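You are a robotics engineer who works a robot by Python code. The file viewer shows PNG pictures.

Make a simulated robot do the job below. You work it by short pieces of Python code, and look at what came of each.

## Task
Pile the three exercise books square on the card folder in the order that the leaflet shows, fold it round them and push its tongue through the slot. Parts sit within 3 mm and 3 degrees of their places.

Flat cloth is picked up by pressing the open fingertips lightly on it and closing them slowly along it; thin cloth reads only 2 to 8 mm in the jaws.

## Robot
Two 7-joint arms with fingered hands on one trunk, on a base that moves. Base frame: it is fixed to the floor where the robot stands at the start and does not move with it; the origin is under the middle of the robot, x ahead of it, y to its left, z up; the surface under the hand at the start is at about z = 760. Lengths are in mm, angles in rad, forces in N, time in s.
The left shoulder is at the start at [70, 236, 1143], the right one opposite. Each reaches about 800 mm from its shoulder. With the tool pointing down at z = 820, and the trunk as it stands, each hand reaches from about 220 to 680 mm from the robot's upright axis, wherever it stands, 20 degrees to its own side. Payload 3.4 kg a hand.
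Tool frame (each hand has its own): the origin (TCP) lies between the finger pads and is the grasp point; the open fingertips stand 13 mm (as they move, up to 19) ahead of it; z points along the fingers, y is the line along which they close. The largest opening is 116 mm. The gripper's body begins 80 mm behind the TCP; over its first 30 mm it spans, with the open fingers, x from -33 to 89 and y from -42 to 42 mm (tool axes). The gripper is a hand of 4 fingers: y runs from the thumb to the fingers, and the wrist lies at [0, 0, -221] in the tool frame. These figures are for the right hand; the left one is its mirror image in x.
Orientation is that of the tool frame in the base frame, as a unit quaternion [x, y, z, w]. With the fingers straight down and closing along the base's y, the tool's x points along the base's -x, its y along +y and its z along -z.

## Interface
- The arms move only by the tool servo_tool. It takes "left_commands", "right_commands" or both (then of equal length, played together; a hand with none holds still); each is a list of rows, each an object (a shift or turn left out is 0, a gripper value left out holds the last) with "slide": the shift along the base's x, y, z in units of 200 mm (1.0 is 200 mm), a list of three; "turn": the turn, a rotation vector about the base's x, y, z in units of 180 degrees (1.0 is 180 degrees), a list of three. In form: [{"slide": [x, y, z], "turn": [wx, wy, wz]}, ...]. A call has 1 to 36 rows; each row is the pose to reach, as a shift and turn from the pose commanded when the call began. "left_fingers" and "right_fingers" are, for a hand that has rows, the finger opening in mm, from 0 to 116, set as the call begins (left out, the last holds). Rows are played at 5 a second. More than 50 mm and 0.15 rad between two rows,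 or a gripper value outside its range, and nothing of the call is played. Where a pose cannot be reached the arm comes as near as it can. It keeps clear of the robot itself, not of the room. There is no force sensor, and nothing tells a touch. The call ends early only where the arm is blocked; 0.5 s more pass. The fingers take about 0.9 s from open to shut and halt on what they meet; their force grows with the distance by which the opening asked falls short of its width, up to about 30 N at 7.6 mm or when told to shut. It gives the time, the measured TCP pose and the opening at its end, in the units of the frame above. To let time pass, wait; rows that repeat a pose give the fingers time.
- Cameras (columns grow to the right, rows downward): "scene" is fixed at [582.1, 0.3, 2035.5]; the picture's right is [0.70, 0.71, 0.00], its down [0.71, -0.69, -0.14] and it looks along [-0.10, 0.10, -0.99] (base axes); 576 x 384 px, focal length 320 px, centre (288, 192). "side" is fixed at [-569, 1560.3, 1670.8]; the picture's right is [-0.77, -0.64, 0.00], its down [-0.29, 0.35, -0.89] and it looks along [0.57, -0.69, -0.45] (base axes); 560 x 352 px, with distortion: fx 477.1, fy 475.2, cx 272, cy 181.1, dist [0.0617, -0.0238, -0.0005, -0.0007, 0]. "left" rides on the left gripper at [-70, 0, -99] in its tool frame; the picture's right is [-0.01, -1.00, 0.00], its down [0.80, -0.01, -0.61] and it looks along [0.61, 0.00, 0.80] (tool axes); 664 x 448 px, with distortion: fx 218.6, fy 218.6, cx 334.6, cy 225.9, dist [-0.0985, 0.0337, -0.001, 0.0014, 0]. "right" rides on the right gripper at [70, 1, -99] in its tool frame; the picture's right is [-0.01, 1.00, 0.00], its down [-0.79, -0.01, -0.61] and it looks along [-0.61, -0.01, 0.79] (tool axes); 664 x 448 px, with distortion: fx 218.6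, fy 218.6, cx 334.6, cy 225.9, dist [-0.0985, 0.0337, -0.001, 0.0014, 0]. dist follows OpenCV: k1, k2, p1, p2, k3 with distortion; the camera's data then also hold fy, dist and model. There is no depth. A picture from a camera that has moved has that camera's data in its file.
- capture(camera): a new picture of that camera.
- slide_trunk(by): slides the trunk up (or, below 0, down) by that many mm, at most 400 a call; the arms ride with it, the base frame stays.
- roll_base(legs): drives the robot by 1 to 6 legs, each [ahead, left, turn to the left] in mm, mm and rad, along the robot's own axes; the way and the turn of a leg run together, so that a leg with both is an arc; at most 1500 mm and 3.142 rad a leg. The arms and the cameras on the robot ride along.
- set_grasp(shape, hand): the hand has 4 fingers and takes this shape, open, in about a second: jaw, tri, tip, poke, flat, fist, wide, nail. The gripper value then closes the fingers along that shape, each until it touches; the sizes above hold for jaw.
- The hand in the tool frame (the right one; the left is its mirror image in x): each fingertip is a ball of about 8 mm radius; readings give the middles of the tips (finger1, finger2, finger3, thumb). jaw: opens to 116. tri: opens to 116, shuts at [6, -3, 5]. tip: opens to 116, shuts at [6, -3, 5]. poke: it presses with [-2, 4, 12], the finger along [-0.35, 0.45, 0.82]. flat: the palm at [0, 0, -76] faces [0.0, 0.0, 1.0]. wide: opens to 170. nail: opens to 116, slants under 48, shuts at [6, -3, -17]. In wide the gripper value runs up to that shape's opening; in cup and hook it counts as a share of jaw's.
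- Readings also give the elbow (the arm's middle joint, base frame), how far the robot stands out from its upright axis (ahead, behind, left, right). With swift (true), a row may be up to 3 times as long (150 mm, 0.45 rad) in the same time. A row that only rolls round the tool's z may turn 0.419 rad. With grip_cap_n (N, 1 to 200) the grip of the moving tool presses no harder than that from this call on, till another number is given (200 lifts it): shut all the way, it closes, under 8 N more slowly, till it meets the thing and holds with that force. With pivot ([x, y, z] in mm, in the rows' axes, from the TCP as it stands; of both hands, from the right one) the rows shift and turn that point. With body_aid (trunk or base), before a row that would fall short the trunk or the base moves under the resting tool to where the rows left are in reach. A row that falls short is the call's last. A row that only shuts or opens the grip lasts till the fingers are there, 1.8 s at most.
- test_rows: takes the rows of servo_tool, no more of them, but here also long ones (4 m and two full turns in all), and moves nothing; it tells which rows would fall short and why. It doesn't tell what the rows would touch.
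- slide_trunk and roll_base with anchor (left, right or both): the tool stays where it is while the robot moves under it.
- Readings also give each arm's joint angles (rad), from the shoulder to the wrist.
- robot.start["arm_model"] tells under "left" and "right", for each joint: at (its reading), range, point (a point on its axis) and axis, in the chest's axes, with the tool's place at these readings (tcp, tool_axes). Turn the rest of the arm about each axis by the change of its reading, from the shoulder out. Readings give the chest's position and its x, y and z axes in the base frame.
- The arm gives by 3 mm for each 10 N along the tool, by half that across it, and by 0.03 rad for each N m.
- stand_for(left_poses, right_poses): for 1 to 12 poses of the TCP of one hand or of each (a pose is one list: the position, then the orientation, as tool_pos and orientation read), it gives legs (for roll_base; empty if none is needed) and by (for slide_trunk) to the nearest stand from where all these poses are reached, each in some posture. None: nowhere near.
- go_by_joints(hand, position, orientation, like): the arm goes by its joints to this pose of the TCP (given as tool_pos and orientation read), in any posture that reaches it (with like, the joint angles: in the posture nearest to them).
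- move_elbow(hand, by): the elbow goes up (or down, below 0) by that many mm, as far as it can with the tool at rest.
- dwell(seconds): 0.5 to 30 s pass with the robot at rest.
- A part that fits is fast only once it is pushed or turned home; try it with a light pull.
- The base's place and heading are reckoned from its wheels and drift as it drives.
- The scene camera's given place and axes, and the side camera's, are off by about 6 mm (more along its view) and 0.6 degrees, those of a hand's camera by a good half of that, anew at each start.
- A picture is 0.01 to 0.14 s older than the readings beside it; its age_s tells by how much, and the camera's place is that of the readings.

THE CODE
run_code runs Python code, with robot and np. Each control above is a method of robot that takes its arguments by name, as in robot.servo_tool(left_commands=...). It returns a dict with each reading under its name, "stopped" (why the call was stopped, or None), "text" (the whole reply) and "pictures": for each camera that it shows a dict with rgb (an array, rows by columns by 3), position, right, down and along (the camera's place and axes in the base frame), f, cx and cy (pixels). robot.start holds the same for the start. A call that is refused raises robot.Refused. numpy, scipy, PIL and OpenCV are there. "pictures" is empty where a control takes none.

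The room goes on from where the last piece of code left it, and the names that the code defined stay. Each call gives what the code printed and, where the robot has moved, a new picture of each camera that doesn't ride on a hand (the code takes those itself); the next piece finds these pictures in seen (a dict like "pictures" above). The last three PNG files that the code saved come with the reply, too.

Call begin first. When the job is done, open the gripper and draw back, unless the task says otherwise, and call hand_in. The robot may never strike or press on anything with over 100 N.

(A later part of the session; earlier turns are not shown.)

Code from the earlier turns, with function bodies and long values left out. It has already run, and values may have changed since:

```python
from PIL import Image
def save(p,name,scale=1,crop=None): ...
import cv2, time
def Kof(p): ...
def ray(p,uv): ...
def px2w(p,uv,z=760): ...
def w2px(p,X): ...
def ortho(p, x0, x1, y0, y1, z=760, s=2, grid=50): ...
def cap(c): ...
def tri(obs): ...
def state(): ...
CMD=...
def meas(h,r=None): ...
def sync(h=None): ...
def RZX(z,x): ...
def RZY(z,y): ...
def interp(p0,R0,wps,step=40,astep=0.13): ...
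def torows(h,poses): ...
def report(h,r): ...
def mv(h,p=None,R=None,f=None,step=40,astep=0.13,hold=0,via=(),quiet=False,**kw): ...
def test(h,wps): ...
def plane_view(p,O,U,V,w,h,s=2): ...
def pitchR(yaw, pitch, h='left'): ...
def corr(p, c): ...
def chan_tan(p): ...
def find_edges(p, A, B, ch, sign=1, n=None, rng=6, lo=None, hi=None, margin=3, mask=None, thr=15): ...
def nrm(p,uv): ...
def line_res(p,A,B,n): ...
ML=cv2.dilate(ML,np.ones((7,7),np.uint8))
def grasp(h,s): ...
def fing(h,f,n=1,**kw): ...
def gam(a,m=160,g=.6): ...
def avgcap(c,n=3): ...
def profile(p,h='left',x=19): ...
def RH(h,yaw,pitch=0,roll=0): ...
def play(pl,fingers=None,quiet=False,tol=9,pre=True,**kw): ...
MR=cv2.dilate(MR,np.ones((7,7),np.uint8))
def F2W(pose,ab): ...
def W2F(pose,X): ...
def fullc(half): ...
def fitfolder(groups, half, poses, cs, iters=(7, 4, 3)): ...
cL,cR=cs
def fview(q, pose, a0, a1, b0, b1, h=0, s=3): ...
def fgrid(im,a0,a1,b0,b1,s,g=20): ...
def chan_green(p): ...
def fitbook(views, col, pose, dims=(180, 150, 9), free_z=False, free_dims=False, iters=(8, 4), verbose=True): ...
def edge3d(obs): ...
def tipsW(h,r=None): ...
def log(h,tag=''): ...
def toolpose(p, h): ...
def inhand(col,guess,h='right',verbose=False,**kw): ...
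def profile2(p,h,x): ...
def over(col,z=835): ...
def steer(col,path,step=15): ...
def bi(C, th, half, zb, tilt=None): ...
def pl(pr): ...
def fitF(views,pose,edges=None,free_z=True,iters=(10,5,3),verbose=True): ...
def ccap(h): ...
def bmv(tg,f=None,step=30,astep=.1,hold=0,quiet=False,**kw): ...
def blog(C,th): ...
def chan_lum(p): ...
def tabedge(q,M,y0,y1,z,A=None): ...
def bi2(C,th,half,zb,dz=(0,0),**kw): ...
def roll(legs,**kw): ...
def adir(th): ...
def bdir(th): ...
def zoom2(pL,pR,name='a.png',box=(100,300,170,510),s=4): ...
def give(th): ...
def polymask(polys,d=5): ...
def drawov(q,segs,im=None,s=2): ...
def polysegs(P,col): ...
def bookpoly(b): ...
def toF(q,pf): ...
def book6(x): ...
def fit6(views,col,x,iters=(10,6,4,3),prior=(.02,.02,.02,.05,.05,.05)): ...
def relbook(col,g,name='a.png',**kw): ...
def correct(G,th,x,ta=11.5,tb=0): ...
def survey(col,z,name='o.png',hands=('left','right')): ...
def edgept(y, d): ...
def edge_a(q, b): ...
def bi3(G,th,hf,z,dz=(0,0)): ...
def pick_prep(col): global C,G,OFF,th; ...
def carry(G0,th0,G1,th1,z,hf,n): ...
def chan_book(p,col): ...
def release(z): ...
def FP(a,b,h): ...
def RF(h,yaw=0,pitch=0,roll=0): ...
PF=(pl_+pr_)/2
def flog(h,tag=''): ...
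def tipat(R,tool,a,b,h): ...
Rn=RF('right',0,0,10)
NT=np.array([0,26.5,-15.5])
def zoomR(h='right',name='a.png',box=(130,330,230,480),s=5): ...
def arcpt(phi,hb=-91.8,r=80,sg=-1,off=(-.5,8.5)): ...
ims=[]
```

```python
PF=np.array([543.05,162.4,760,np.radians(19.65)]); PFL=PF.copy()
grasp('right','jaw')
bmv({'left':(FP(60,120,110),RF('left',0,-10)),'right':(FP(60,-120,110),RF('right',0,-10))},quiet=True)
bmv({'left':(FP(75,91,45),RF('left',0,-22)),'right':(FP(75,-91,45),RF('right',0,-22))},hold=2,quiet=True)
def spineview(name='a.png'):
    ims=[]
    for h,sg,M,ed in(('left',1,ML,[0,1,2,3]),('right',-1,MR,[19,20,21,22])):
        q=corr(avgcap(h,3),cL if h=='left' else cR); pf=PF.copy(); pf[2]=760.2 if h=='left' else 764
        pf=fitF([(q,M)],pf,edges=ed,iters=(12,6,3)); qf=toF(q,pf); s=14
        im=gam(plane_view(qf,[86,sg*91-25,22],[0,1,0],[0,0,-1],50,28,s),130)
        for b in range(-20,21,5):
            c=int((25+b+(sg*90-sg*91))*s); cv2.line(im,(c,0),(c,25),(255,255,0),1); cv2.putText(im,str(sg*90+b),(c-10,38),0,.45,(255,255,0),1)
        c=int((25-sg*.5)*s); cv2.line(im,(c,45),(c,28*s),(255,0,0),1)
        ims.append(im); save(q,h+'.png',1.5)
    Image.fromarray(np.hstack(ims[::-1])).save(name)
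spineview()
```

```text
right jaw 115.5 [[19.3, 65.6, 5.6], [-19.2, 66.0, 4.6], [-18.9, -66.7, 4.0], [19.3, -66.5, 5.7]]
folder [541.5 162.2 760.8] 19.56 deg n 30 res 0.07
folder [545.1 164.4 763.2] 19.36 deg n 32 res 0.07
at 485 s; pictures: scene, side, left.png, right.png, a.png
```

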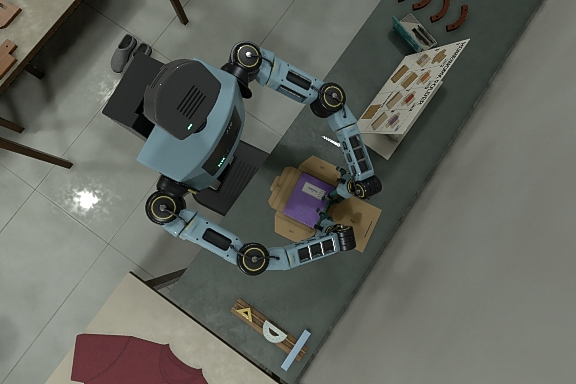

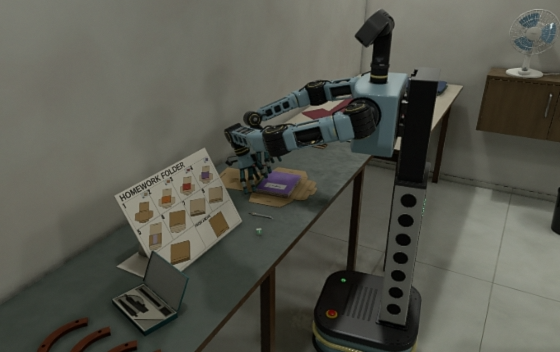

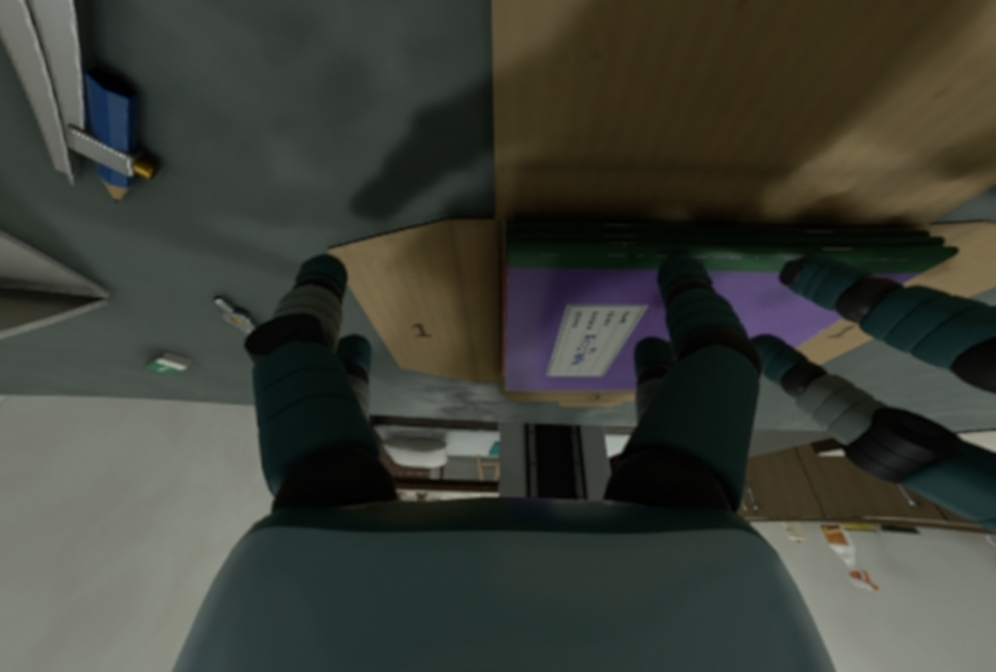

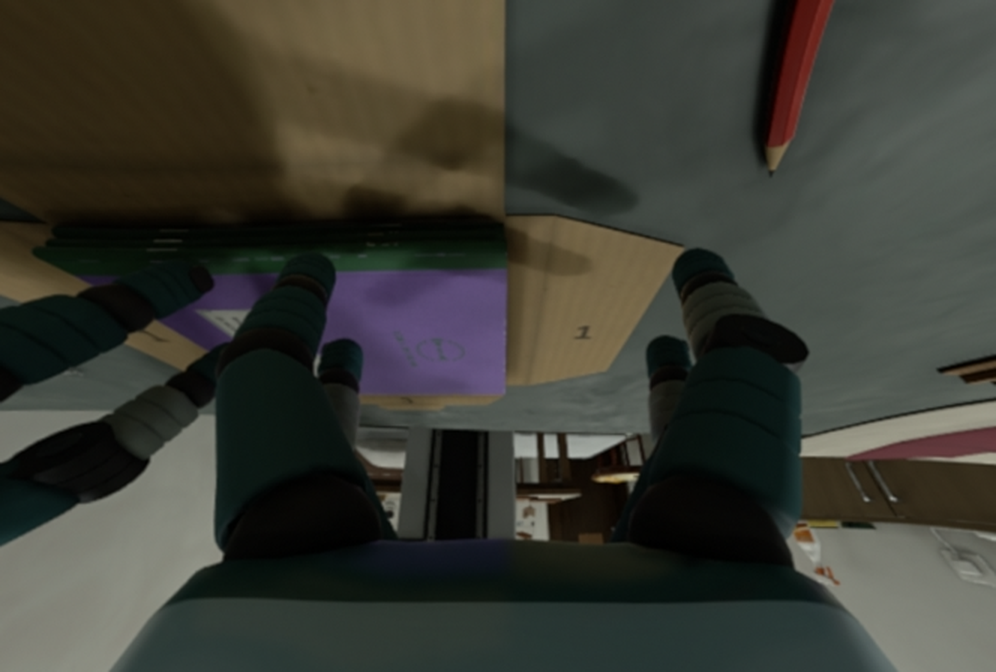

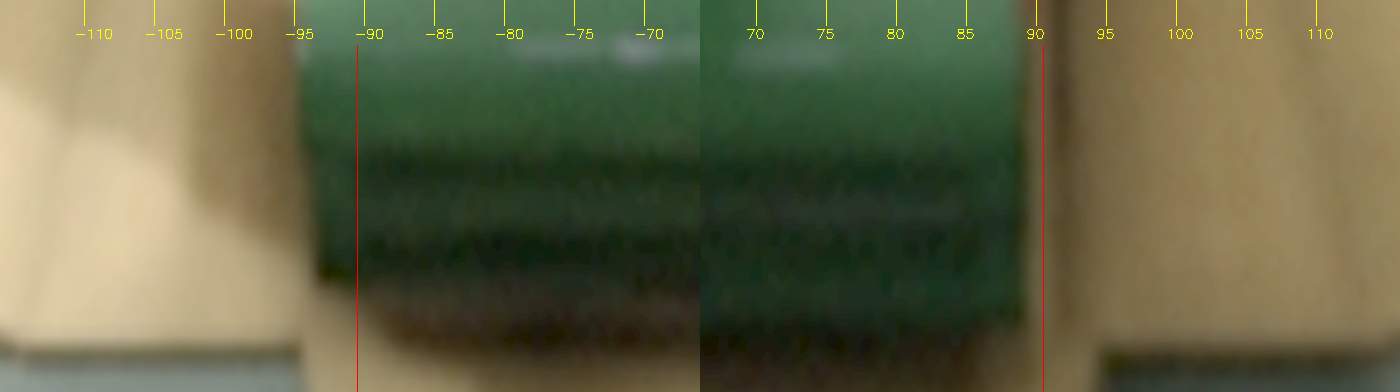

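```python
bmv({'left':(FP(30,135,90),RF('left',30,0)),'right':(FP(30,-135,90),RF('right',-30,0))},quiet=True)
Rp=RF('right',-90,-20); OT=np.array([19,0,5.])
bmv({'left':(FP(8,140,40),RF('left',90,0)),'right':(tipat(Rp,OT,11,-112,30),Rp)},f=70,hold=3,quiet=True)
for z in (18,14,12): mv('left',FP(8,140,z),step=8,hold=1,quiet=True)
flog('left')
mv('right',tipat(Rp,OT,11,-108,14),step=8,hold=1,quiet=True); flog('right')
mv('right',tipat(Rp,OT,11,-106,10.5),step=8,hold=1,quiet=True); flog('right')
def pile_b(show=None):
    q=corr(avgcap('left',2),cL); pf=PF.copy(); pf[2]=760.2
    pf=fitF([(q,ML)],pf,edges=[0,1,2,4,5,6],iters=(10,5,3),verbose=False); qf=toF(q,pf)
    e=find_edges(qf,(70,88,16),(-58,88,16),chan_book(q,'purple'),1,rng=8,thr=10,n=60)
    X=px2w(qf,e,16); X=X[(abs(X[:,0]-8)<30)|(abs(X[:,0]-8)>62)]
    k=np.polyfit(X[:,0]-11,X[:,1],1); print('folder',pf[:3],'purple left edge b=%.2f yaw %.2f n %d'%(k[1],np.degrees(k[0]),len(X)))
    return gam(q['rgb'],150)[120:260,150:520]
im0=pile_b(); Image.fromarray(im0).resize((1480,560),Image.BICUBIC).save('a.png'); save(cap('right'),'b.png',1.5)
```

```text
left tcp [  6.6 141.3  14.4] err [-1.4  1.3  2.4] w 69.7 tips [-35.1 159.4   9.6] [-37.1 122.5   9.9] [ 49.9 122.6   9.7] [ 49.7 160.2   8.5]
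 right tcp [ 12.2 -94.4  26.2] err [ 1.2 -2.5  1. ] w 69.9 tips [ -29.9 -110.3   15.3] [-31.2 -75.   27.9] [ 55.  -74.5  28.1] [  55.4 -110.4   14.8]
 right tcp [ 10.6 -92.7  25.2] err [-0.4 -2.8  3.5] w 69.7 tips [ -31.5 -108.5   14.2] [-33.4 -73.6  27.2] [ 53.9 -73.1  28.2] [  53.8 -108.7   13.7]
folder [544.6 160.1 759.8] purple left edge b=87.65 yaw -0.04 n 29
at 495 s; pictures: scene, side, a.png, b.png
```

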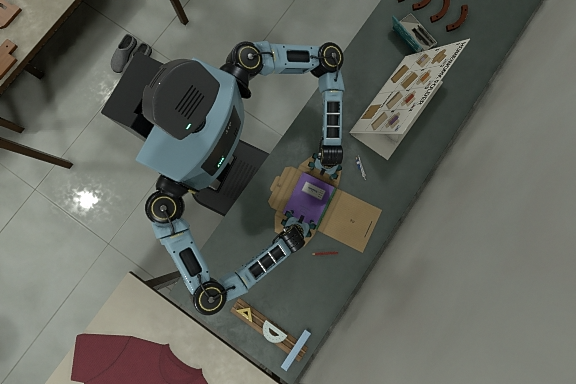

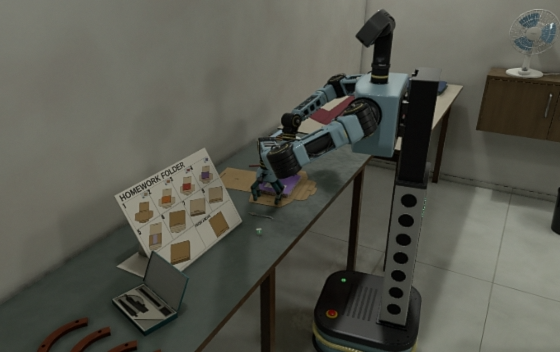

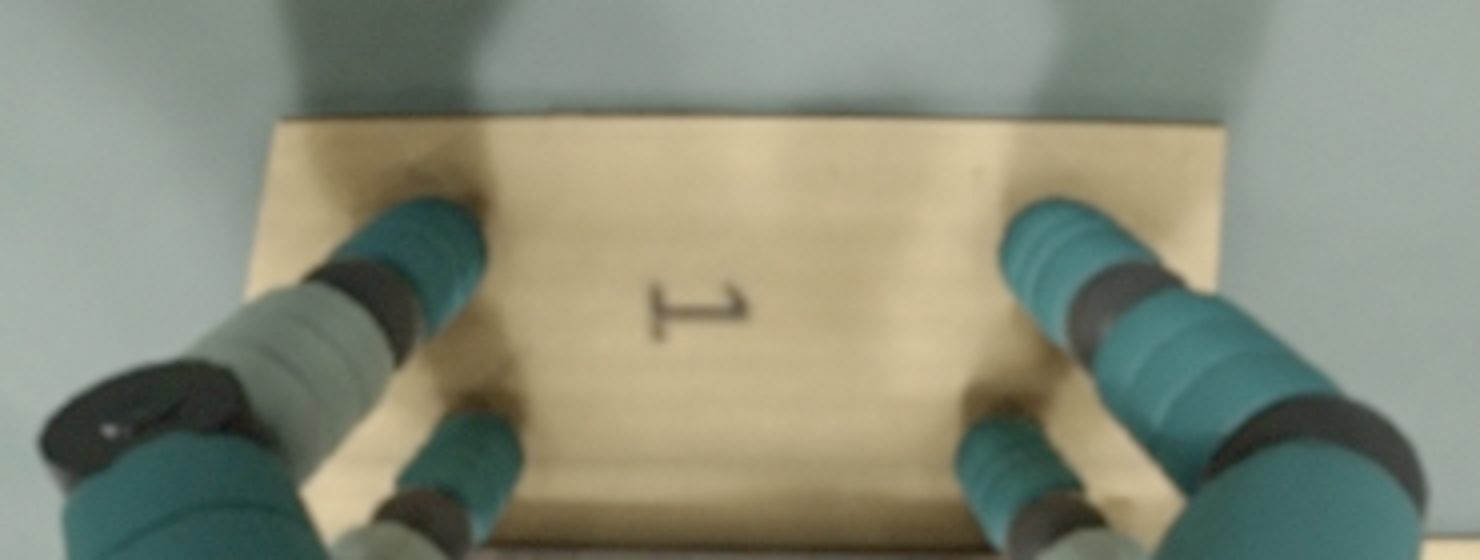

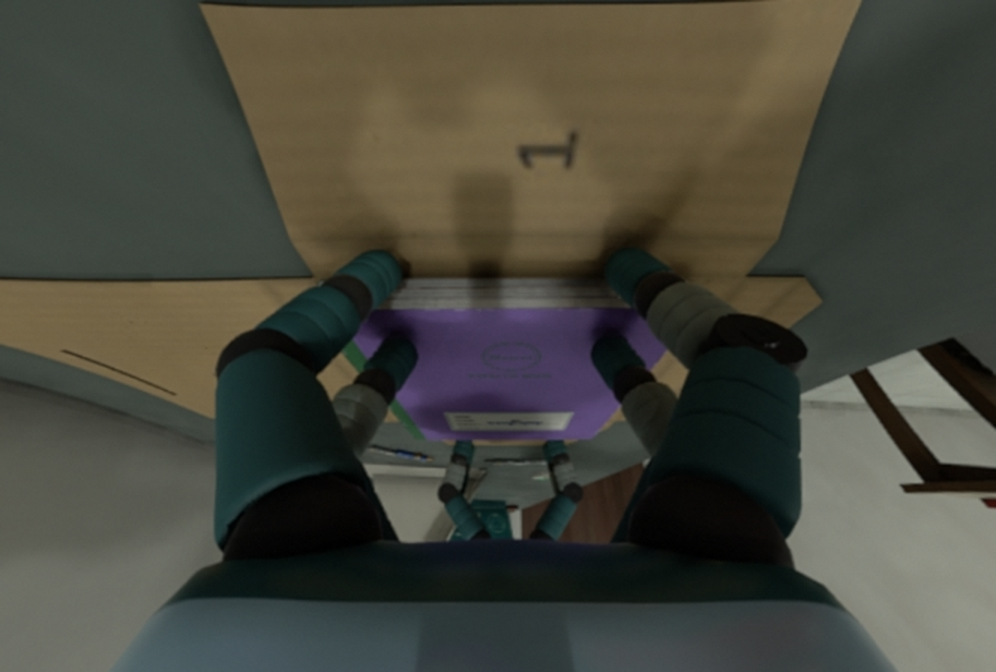

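```python
mv('right',tipat(Rp,OT,11,-106,25),step=8,quiet=True)
Rp=RF('right',-90,-36)
mv('right',tipat(Rp,OT,11,-106,22),Rp,astep=.08,hold=1,quiet=True); flog('right')
mv('right',tipat(Rp,OT,11,-105,12),step=5,hold=1,quiet=True); flog('right')
mv('right',tipat(Rp,OT,11,-103,10),step=5,hold=1,quiet=True); flog('right')
def pile_b():
    q=corr(avgcap('left',2),cL); pf=PF.copy(); pf[2]=760.2
    pf=fitF([(q,ML)],pf,edges=[0,1,2,4,5,6],iters=(10,5,3),verbose=False); qf=toF(q,pf)
    e=find_edges(qf,(70,88,16),(-58,88,16),chan_book(q,'purple'),1,rng=8,thr=10,n=60)
    X=px2w(qf,e,16); X=X[(abs(X[:,0]-8)<30)|(abs(X[:,0]-8)>62)]
    k=np.polyfit(X[:,0]-11,X[:,1],1); print('folder',pf[:3],'purple left edge b=%.2f yaw %.2f n %d'%(k[1],np.degrees(k[0]),len(X)))
    return cv2.resize(gam(q['rgb'],150)[245:295,270:400],None,fx=5,fy=5,interpolation=cv2.INTER_CUBIC)
ims=[pile_b()]
for b in (-100.5,-99):
    mv('right',tipat(Rp,OT,11,b,10),step=1,hold=1,quiet=True); flog('right',b); ims.append(pile_b())
Image.fromarray(np.vstack(ims)).save('a.png')
```

```text
right tcp [ 12.9 -95.1  36.8] err [ 1.9 -1.5 -0.4] w 70.4 tips [ -29.3 -107.    22. ] [-29.6 -75.5  44.4] [ 56.4 -76.8  43.8] [  56.  -107.7   21.3]
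 right tcp [ 12.1 -94.1  25.7] err [ 1.1 -1.5 -1.5] w 70.4 tips [ -30.1 -106.    10.9] [-30.4 -74.4  33.3] [ 55.6 -75.8  32.7] [  55.2 -106.7   10.2]
 right tcp [ 12.6 -93.1  26.3] err [ 1.6 -2.5  1.1] w 70.4 tips [ -30.5 -105.8   11. ] [-29.9 -73.3  33.7] [ 56.1 -74.9  33.3] [  55.6 -105.9   11. ]
folder [543.9 161.6 759.2] purple left edge b=88.53 yaw -0.07 n 30
-100.5 right tcp [ 12.3 -89.9  26.3] err [ 1.3 -1.8  1.1] w 71.4 tips [ -31.9 -101.7   10.7] [-30.2 -70.1  33.7] [ 55.8 -71.7  33.3] [  55.4 -102.7   11. ]
folder [544.3 162.3 760. ] purple left edge b=88.33 yaw -0.18 n 29
-99 right tcp [ 11.4 -88.9  26.2] err [ 0.4 -2.3  1. ] w 70.2 tips [ -31.  -102.    10.9] [-31.1 -69.3  33.6] [ 54.9 -70.6  33.2] [  54.5 -101.6   10.9]
folder [544.  161.2 760.2] purple left edge b=87.89 yaw 0.13 n 29
at 502 s; pictures: scene, side, a.png
```

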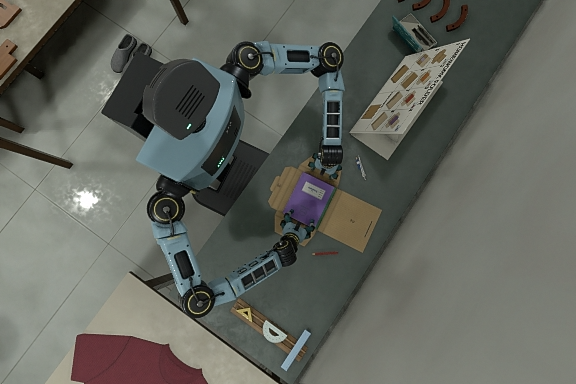

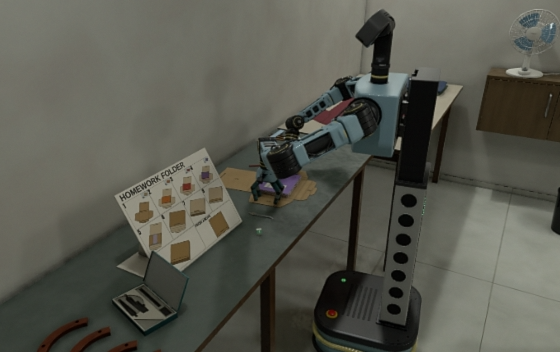

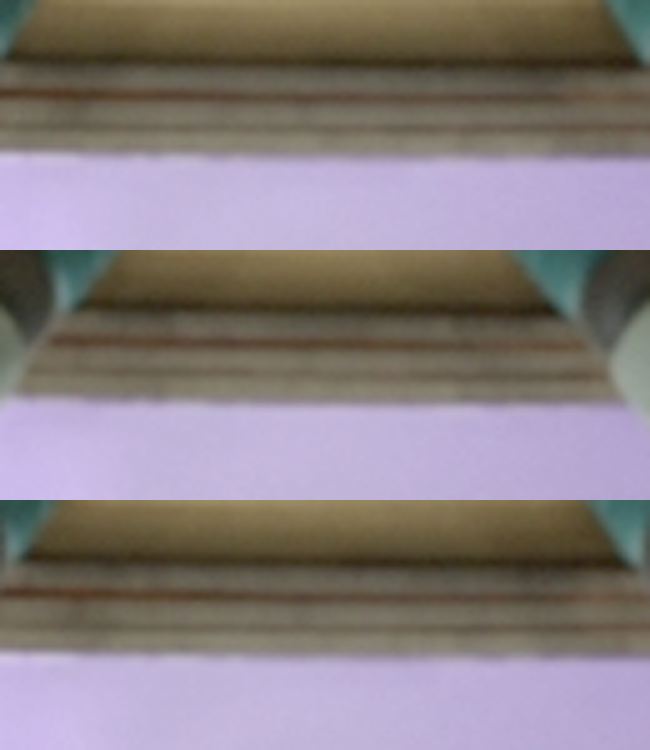

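```python
ims=[]
for b in (-97.5,-96.5):
    mv('right',tipat(Rp,OT,11,b,10),step=1,hold=1,quiet=True); flog('right',b); ims.append(pile_b())
flog('left')
Image.fromarray(np.vstack(ims)).save('a.png'); save(cap('right'),'b.png',1.5)
```

```text
-97.5 right tcp [ 11.4 -88.3  26. ] err [ 0.4 -3.2  0.8] w 70.0 tips [ -31.  -101.3   10.7] [-31.1 -68.6  33.4] [ 54.9 -70.   33. ] [  54.2 -101.    12.4]
folder [544.  161.2 760.1] purple left edge b=88.30 yaw 0.01 n 30
-96.5 right tcp [ 12.  -86.6  26.7] err [ 1.  -2.5  1.5] w 69.9 tips [-31.1 -98.9  11.4] [-30.5 -66.9  34.1] [ 55.5 -68.3  33.7] [ 54.8 -99.3  13.1]
folder [544.  161.2 760. ] purple left edge b=89.11 yaw 0.02 n 30
 left tcp [  6.5 140.6  13.5] err [-1.5  0.6  1.5] w 64.2 tips [-34.5 158.8   9.5] [-33.2 121.8   9.1] [ 47.  122.    9.6] [ 47.5 159.6   9.1]
at 504 s; pictures: scene, side, a.png, b.png
```

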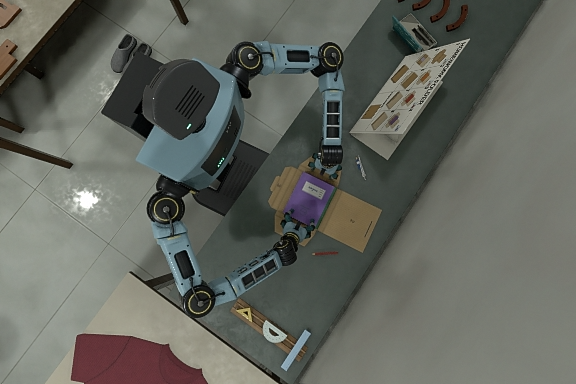

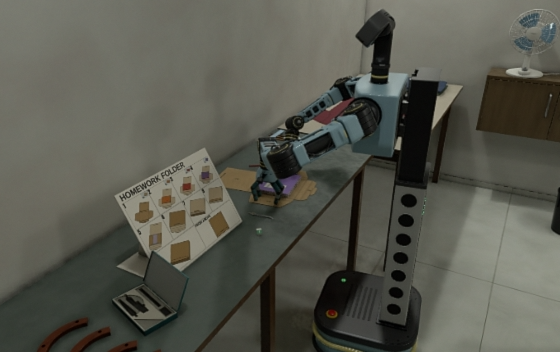

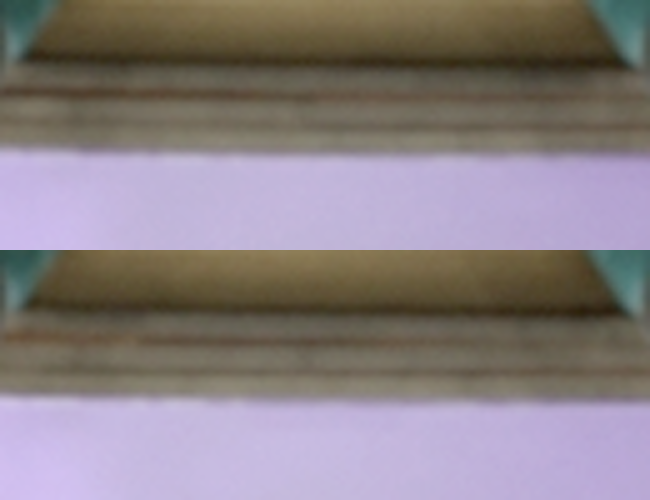

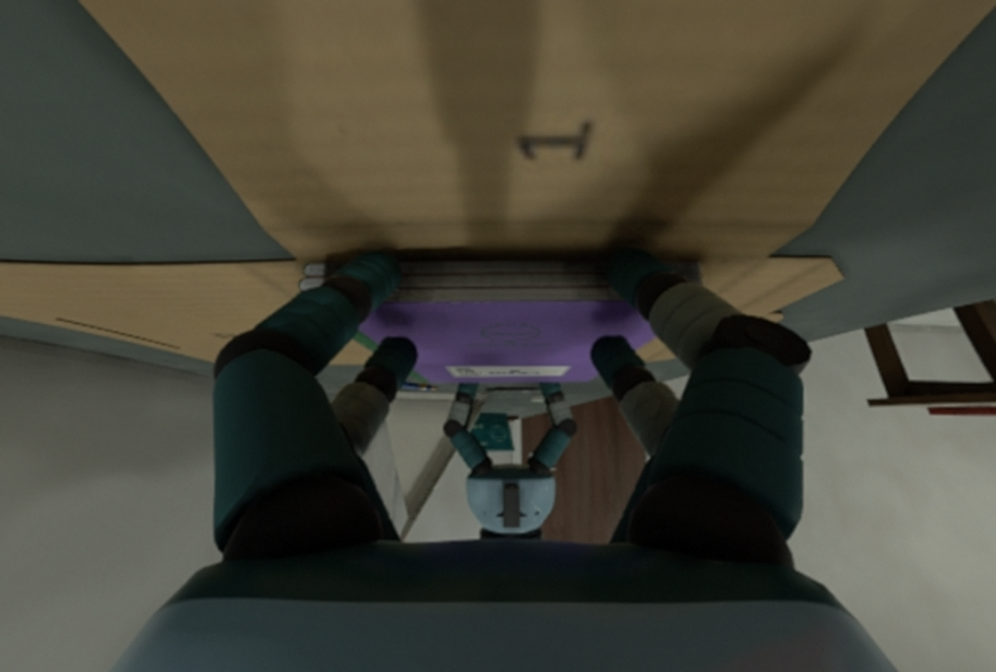

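```python
ims=[]
for b in (-95.6,-94.8):
    mv('right',tipat(Rp,OT,11,b,10),step=1,hold=1,quiet=True); flog('right',b); ims.append(pile_b())
Image.fromarray(np.vstack(ims)).save('b.png')
```

```text
-95.6 right tcp [ 11.9 -87.3  25.2] err [ 0.9 -4.1 -0. ] w 70.7 tips [-31.2 -99.6   9.9] [-30.7 -67.6  32.6] [ 55.3 -69.   32.2] [ 53.8 -99.8  10.5]
folder [543.9 161.2 760.1] purple left edge b=90.17 yaw -0.04 n 30
-94.8 right tcp [ 11.4 -84.5  26.2] err [ 0.4 -2.1  1. ] w 53.1 tips [-22.6 -97.3  11.9] [-20.5 -66.4  33.9] [ 43.4 -67.2  34.3] [ 48.4 -97.1  12.1]
folder [543.9 161.3 760.1] purple left edge b=91.74 yaw 0.09 n 30
at 506 s; pictures: scene, side, b.png
```

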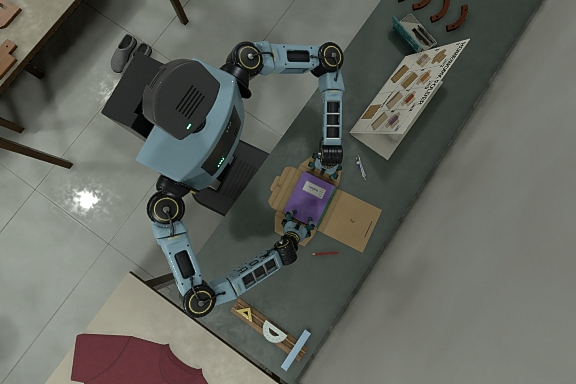

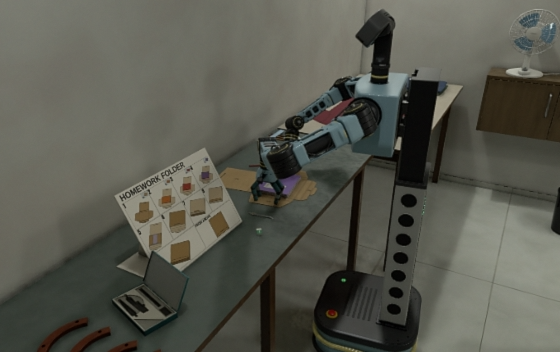

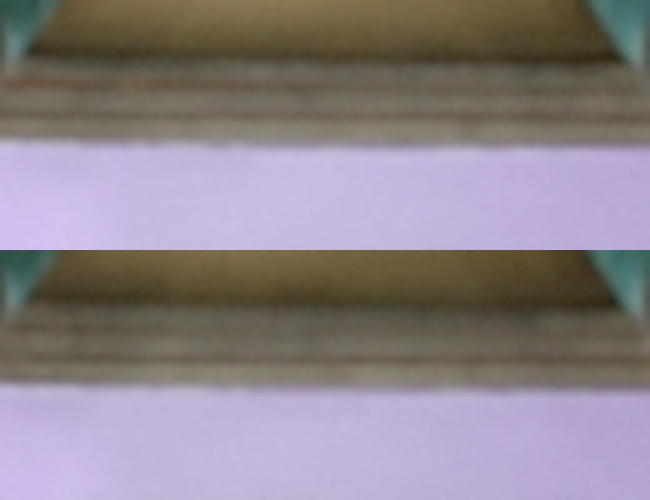

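```python
mv('right',tipat(Rp,OT,11,-108,14),step=6,quiet=True)
mv('right',tipat(Rp,OT,11,-115,60),step=20,quiet=True)
mv('left',FP(8,140,60),step=10,quiet=True)
bmv({'left':(FP(0,130,135),RF('left',90,-10)),'right':(FP(0,-130,135),RF('right',-90,-10))},f=116,hold=4,quiet=True); sync()
survey('purple',16)
bmv({'left':(FP(60,120,110),RF('left',0,-10)),'right':(FP(60,-120,110),RF('right',0,-10))},quiet=True)
bmv({'left':(FP(75,91,45),RF('left',0,-22)),'right':(FP(75,-91,45),RF('right',0,-22))},hold=2,quiet=True)
spineview()
```

```text
folder [543.8 162.  760.3] 19.60 deg n 165 res 0.12
purple a,b,z,yaw,pitch,roll [11.45, 2.39, 16.0, -0.32, 0.0, -0.0] [(0, 50), (1, 50), (2, 50), (3, 50)] res 0.29
folder [542.1 162.1 764.5] 19.53 deg n 162 res 0.12
purple a,b,z,yaw,pitch,roll [11.88, 1.97, 16.0, -0.28, 0.0, 0.0] [(0, 50), (1, 50), (2, 50), (3, 50)] res 0.38
folder [541.9 162.1 762.3] 19.55 deg n 25 res 0.08
folder [544.2 163.5 765. ] 19.46 deg n 31 res 0.05
at 517 s; pictures: scene, side, left.png, right.png, a.png
```

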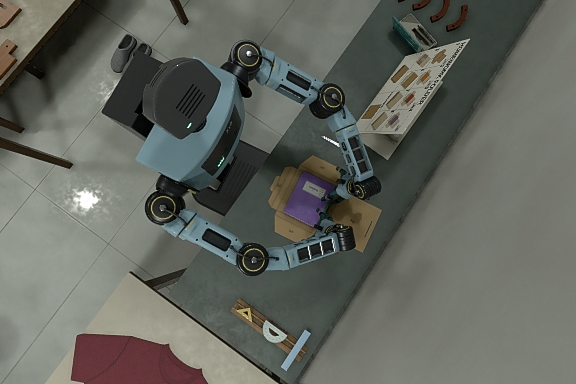

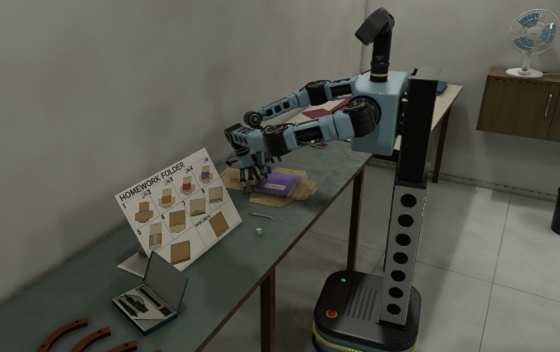

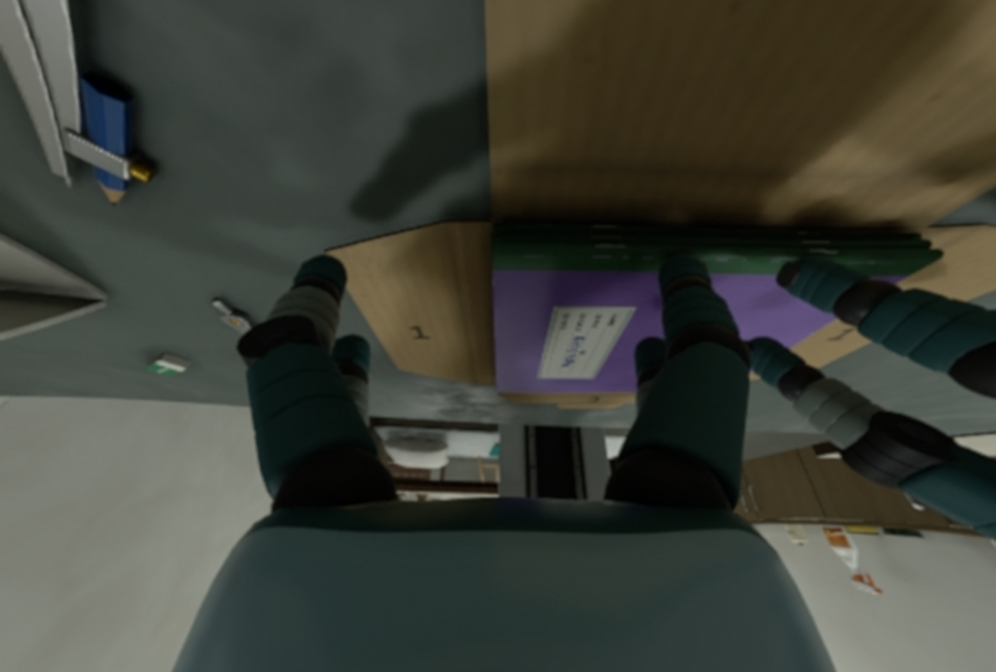

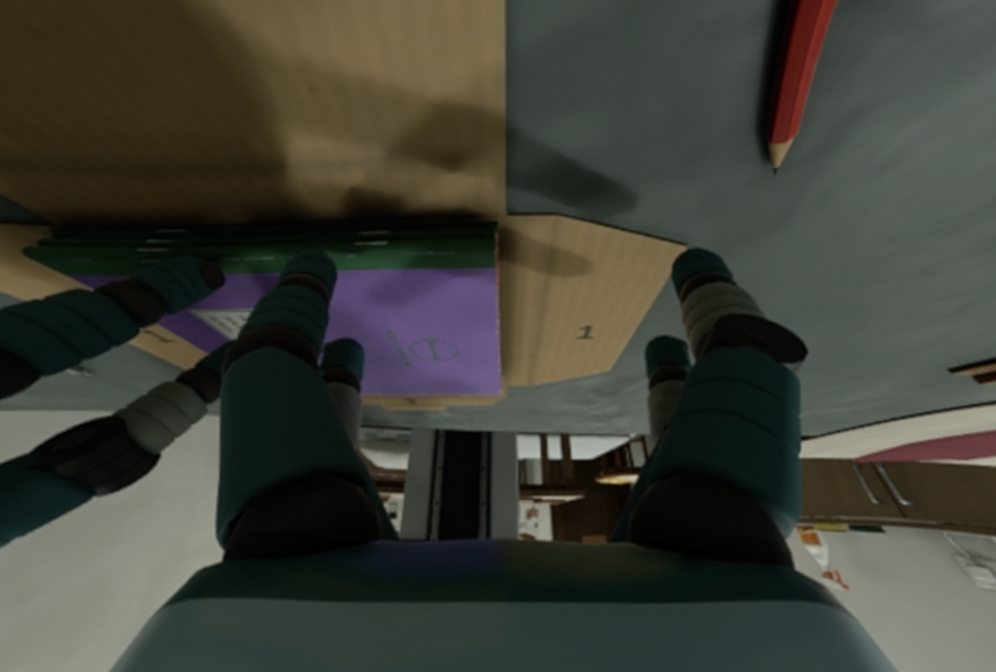

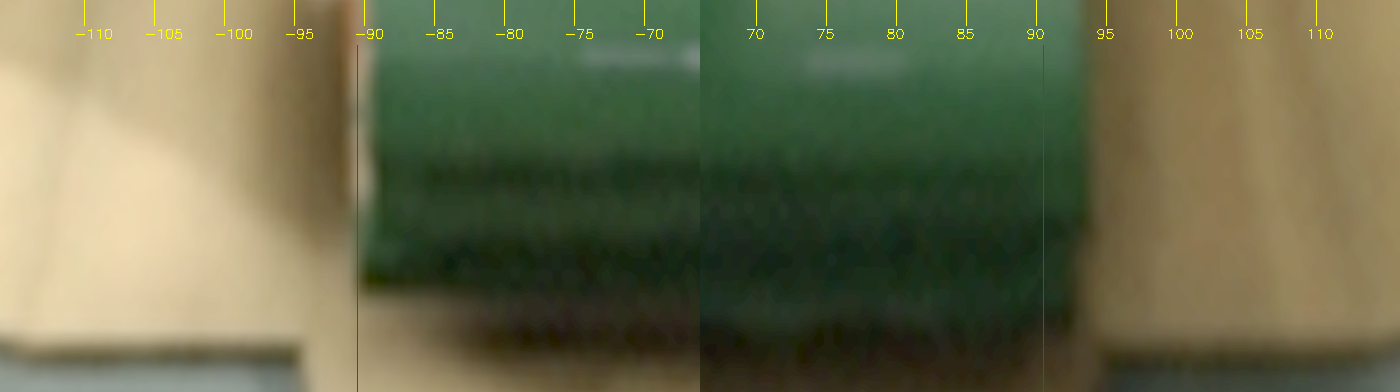

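```python
PF=np.array([543.0,162.2,760,np.radians(19.55)]); PFL=PF.copy()
bmv({'left':(FP(30,135,90),RF('left',30,0)),'right':(FP(30,-135,90),RF('right',-30,0))},quiet=True)
Rq_=RF('left',90,-36); OTL=np.array([-19,0,5.])
bmv({'right':(FP(7,-138,40),RF('right',-90,0)),'left':(tipat(Rq_,OTL,11,112,35),Rq_)},f={'left':116,'right':80},hold=3,quiet=True)
for z in (18,14,12): mv('right',FP(7,-138,z),step=8,hold=1,quiet=True)
flog('right')
mv('left',tipat(Rq_,OTL,11,108,16),step=8,hold=1,quiet=True); flog('left')
mv('left',tipat(Rq_,OTL,11,105,12),step=8,hold=1,quiet=True); flog('left')
def pile_b2():
    q=corr(avgcap('right',2),cR); pf=PF.copy(); pf[2]=764
    pf=fitF([(q,MR)],pf,edges=[16,17,18,20,21,22],iters=(10,5,3),verbose=False); qf=toF(q,pf)
    e=find_edges(qf,(-58,-89,16),(70,-89,16),chan_book(q,'purple'),1,rng=8,thr=10,n=60)
    X=px2w(qf,e,16); X=X[(abs(X[:,0]-8)<35)]
    k=np.polyfit(X[:,0]-11,X[:,1],1); print('folder',pf[:3],'purple right edge b=%.2f yaw %.2f n %d'%(k[1],np.degrees(k[0]),len(X)))
    return k[1]
e0=pile_b2(); e0=(e0+pile_b2())/2
for b in np.arange(101,95,-.8):
    mv('left',tipat(Rq_,OTL,11,b,11.5),step=3,quiet=True); flog('left',round(b,1)); e=pile_b2()
    if e<e0-1.4: break
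mv('left',tipat(Rq_,OTL,11,110,15),step=6,quiet=True); pile_b2()
```

```text
right tcp [   8.  -137.9   14.5] err [1.  0.1 2.5] w 77.6 tips [ -40.1 -156.5   10.4] [ -40.4 -118.7   10.5] [  55.3 -118.6   10.6] [  55.8 -156.3   10.6]
 left tcp [10.6 94.8 30.4] err [-0.4 -0.8 -0.8] w 115.5 tips [-55.6 107.4  16.4] [-56.3  76.6  37.7] [76.3 77.6 38.2] [ 76.9 107.1  14.7]
 left tcp [11.  93.6 26.8] err [-0.   1.1 -0.4] w 115.5 tips [-55.3 106.4  12.7] [-56.1  75.6  34.1] [76.6 76.3 34.7] [ 77.2 105.6  11.1]
folder [543.2 163.5 763.8] purple right edge b=-87.66 yaw -0.20 n 34
folder [543.2 163.4 763.8] purple right edge b=-87.64 yaw -0.30 n 34
101.0 left tcp [11.9 89.2 26.5] err [ 0.9  0.6 -0.2] w 115.5 tips [-54.3 101.8  12.4] [-55.   70.9  33.7] [77.6 72.  34.4] [ 78.2 101.4  10.9]
folder [543.1 163.4 763.7] purple right edge b=-89.30 yaw -0.55 n 34
folder [543.5 163.8 764. ] purple right edge b=-89.95 yaw -0.33 n 34
at 529 s; pictures: scene, side
```

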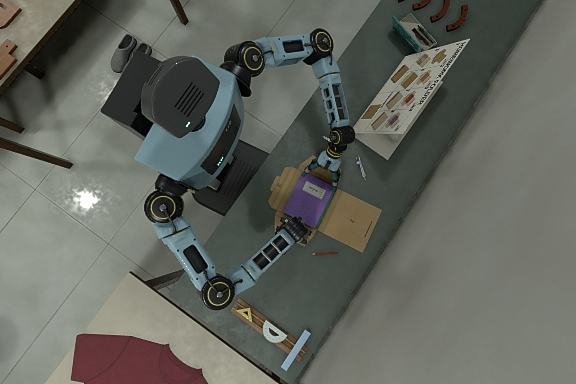

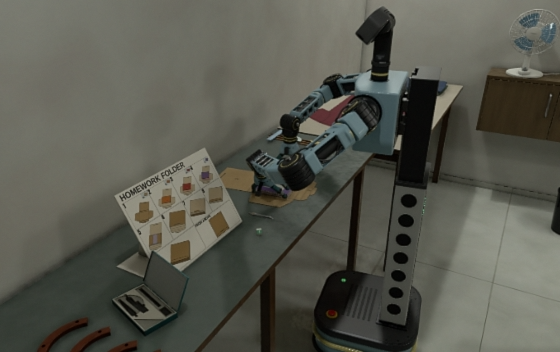

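```python
bmv({'left':(tipat(Rq_,OTL,11,115,60),None),'right':(FP(7,-138,60),None)},step=15,quiet=True)
bmv({'left':(FP(0,130,135),RF('left',90,-10)),'right':(FP(0,-130,135),RF('right',-90,-10))},f=116,hold=4,quiet=True); sync()
survey('purple',16)
bmv({'left':(FP(60,120,110),RF('left',0,-10)),'right':(FP(60,-120,110),RF('right',0,-10))},quiet=True)
bmv({'left':(FP(75,91,45),RF('left',0,-22)),'right':(FP(75,-91,45),RF('right',0,-22))},hold=2,quiet=True)
spineview()
Image.open('o.png').save('o.png'); Image.open('a.png').save('a.png')
```

```text
folder [544.3 161.6 760.2] 19.62 deg n 167 res 0.15
purple a,b,z,yaw,pitch,roll [11.34, 0.42, 16.0, -0.54, 0.0, -0.0] [(0, 50), (1, 50), (2, 50), (3, 50)] res 0.37
folder [543.3 162.3 764.2] 19.51 deg n 160 res 0.09
purple a,b,z,yaw,pitch,roll [11.78, 0.08, 16.0, -0.46, -0.0, 0.0] [(0, 50), (1, 50), (2, 50), (3, 50)] res 0.33
folder [541.1 162.6 762.6] 19.57 deg n 25 res 0.10
folder [545.  164.1 764. ] 19.43 deg n 32 res 0.06
at 538 s; pictures: scene, side, right.png, o.png, a.png
```

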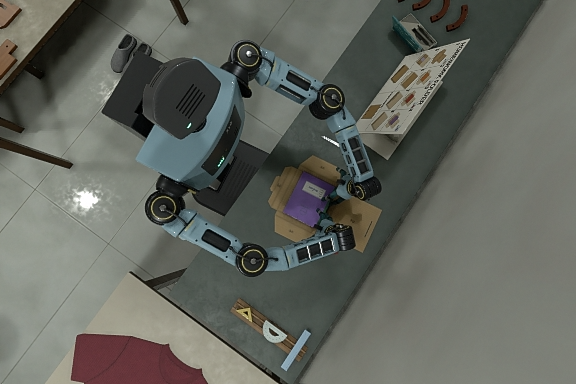

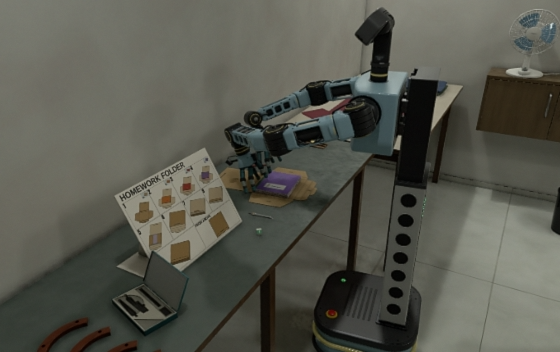

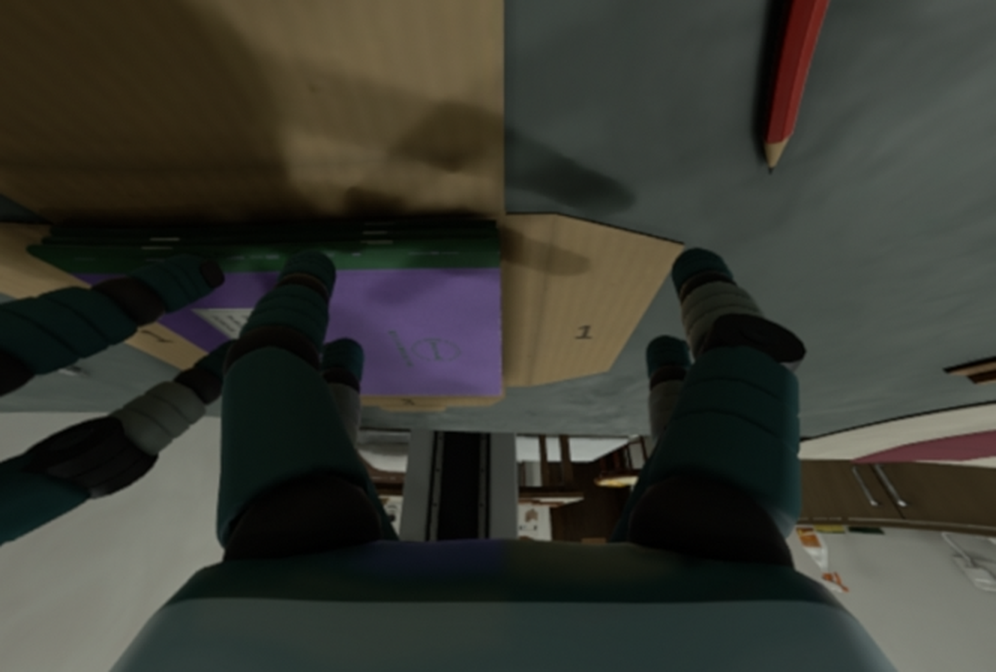

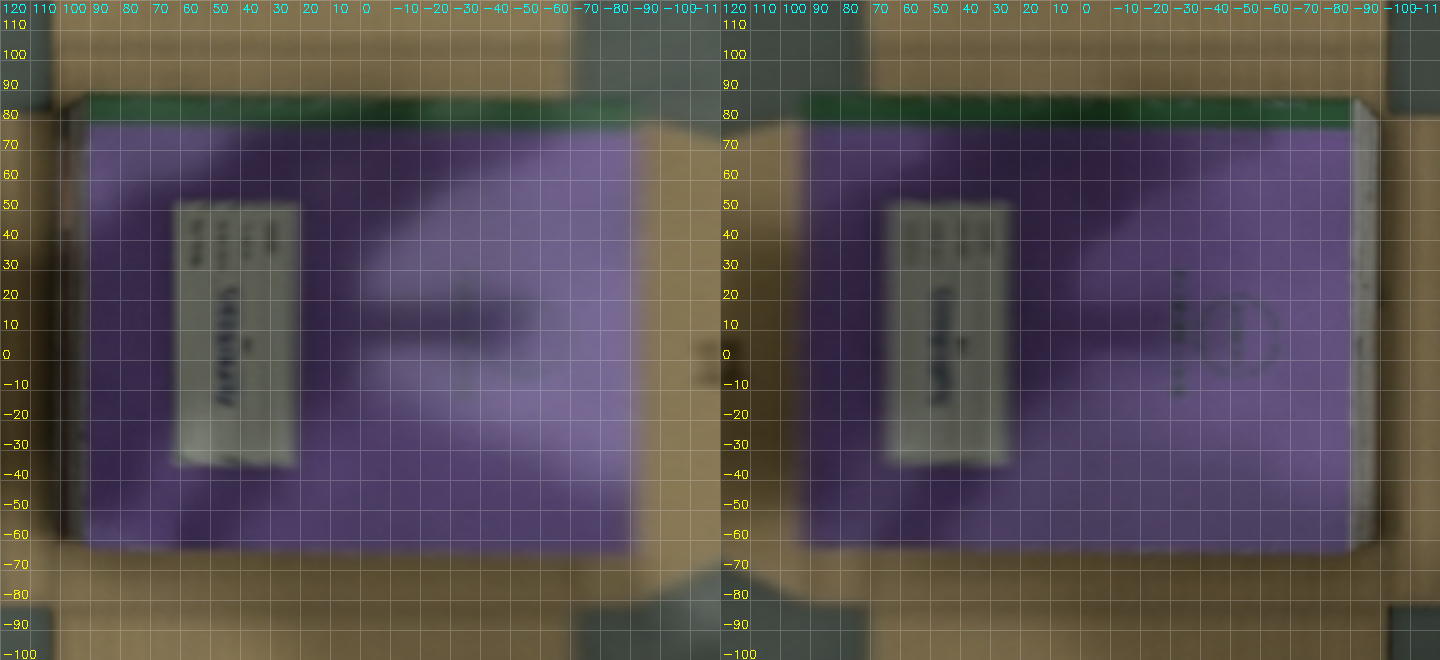

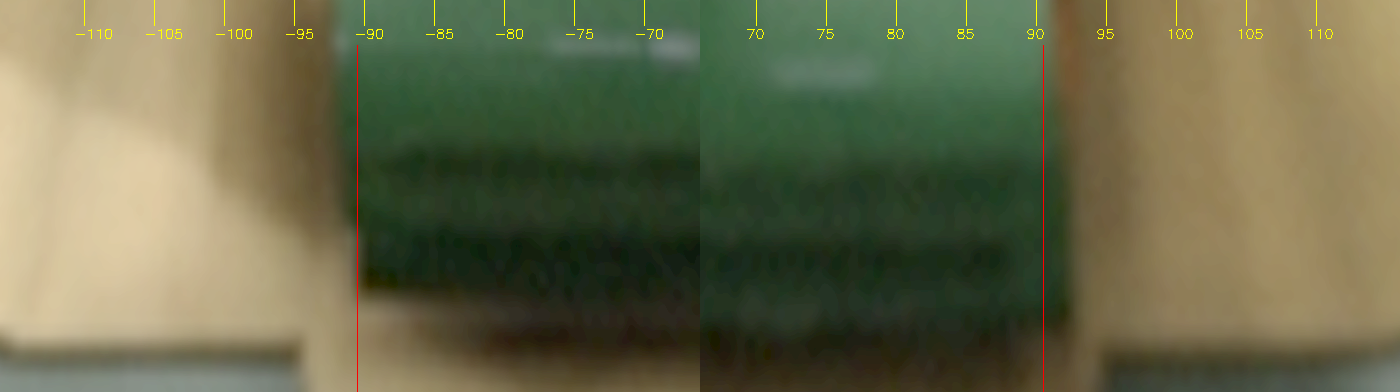

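```python
PF=np.array([543.6,162.2,760,np.radians(19.55)]); PFL=PF.copy()
bmv({'left':(FP(30,150,90),RF('left',0,0,-5)),'right':(FP(30,-150,90),RF('right',0,0,5))},quiet=True)
grasp('left','nail'); grasp('right','nail')
RN={'left':RF('left',0,0,-10),'right':RF('right',0,0,10)}; SG={'left':1,'right':-1}
OFN={'left':np.zeros(3),'right':np.zeros(3)}
def nails(b,z,a=7): return {h:(tipat(RN[h],NT,a,SG[h]*b,z)+OFN[h],RN[h]) for h in RN}
def both(tag=''):
    for h in('left','right'): flog(h,tag)
bmv(nails(188,30),f=40,hold=5,quiet=True); both()
bmv(nails(186,16),hold=2,quiet=True,step=8); both()
e1={h:CMD[h][0]-meas(h)[0] for h in CMD}
bmv(nails(184,13),hold=2,quiet=True,step=8); both()
OFN={h:(e1[h]+CMD[h][0]-meas(h)[0])/2 for h in CMD}; print(OFN)
bmv(nails(183,7),hold=1,quiet=True,step=3); both()
def zz(name='a.png',box=(20,310,130,540),s=2):
    im=np.hstack([zoomR(h,None,box,s) for h in('left','right')])
    if name: Image.fromarray(im).save(name)
    return im
zz();
```

```text
left nail 115.7 [[-19.0, 66.3, 4.9], [19.2, 66.9, 5.0], [18.3, -65.7, 3.6], [-19.1, -66.1, 5.0]]
right nail 116.0 [[19.0, 66.4, 5.3], [-18.8, 66.5, 5.2], [-19.2, -66.0, 3.6], [18.8, -65.4, 5.4]]
 left tcp [  6.  158.8  20.1] err [-1.  -0.4  0.8] w 39.1 tips [ 25.  186.3  31. ] [-12.8 185.8  31.2] [-13.  135.5  39.9] [ 24.5 136.   39.8]
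 right tcp [   5.9 -159.4   21.3] err [-1.1 -0.2  2. ] w 39.3 tips [  24.4 -187.2   33.2] [ -12.8 -188.8   32.2] [ -12.1 -136.8   41. ] [  24.3 -136.6   41.2]
 left tcp [  5.6 157.7   4.9] err [-1.4  0.5 -0.4] w 39.4 tips [ 24.6 185.2  15.8] [-13.6 186.2  16.5] [-13.4 134.4  24.7] [ 24.1 134.9  24.6]
 right tcp [   7.3 -157.9    4.8] err [ 0.3 -0.7 -0.5] w 39.3 tips [  25.8 -185.8   16.7] [ -11.4 -187.3   15.7] [ -10.7 -135.4   24.5] [  25.7 -135.2   24.7]
 left tcp [  5.1 155.4   0.9] err [-1.9  0.1 -1.4] w 39.4 tips [ 24.1 182.8  11.8] [-14.1 183.8  12.5] [-14.  132.1  20.7] [ 23.5 132.6  20.6]
 right tcp [   6.7 -154.4    2.2] err [-0.3  0.9 -0.1] w 39.3 tips [  25.3 -182.2   14.1] [ -12.  -183.8   13.1] [ -11.2 -131.8   21.9] [  25.2 -131.6   22.1]
{'left': array([1.7, 0.2, 0.9]), 'right': array([ 0. , -0.1,  0.3])}
 left tcp [  7.7 153.6  -2. ] err [-0.9 -0.3  0.7] w 39.2 tips [ 26.7 181.    8.9] [-11.5 182.    9.6] [-11.3 130.3  17.8] [ 26.2 130.8  17.7]
 right tcp [   6.  -155.3   -3. ] err [-1.  -1.1  0.3] w 39.3 tips [  24.5 -183.2    8.9] [ -12.7 -184.8    7.9] [ -12.  -132.8   16.7] [  24.4 -132.6   16.9]
at 547 s; pictures: scene, side, a.png
```

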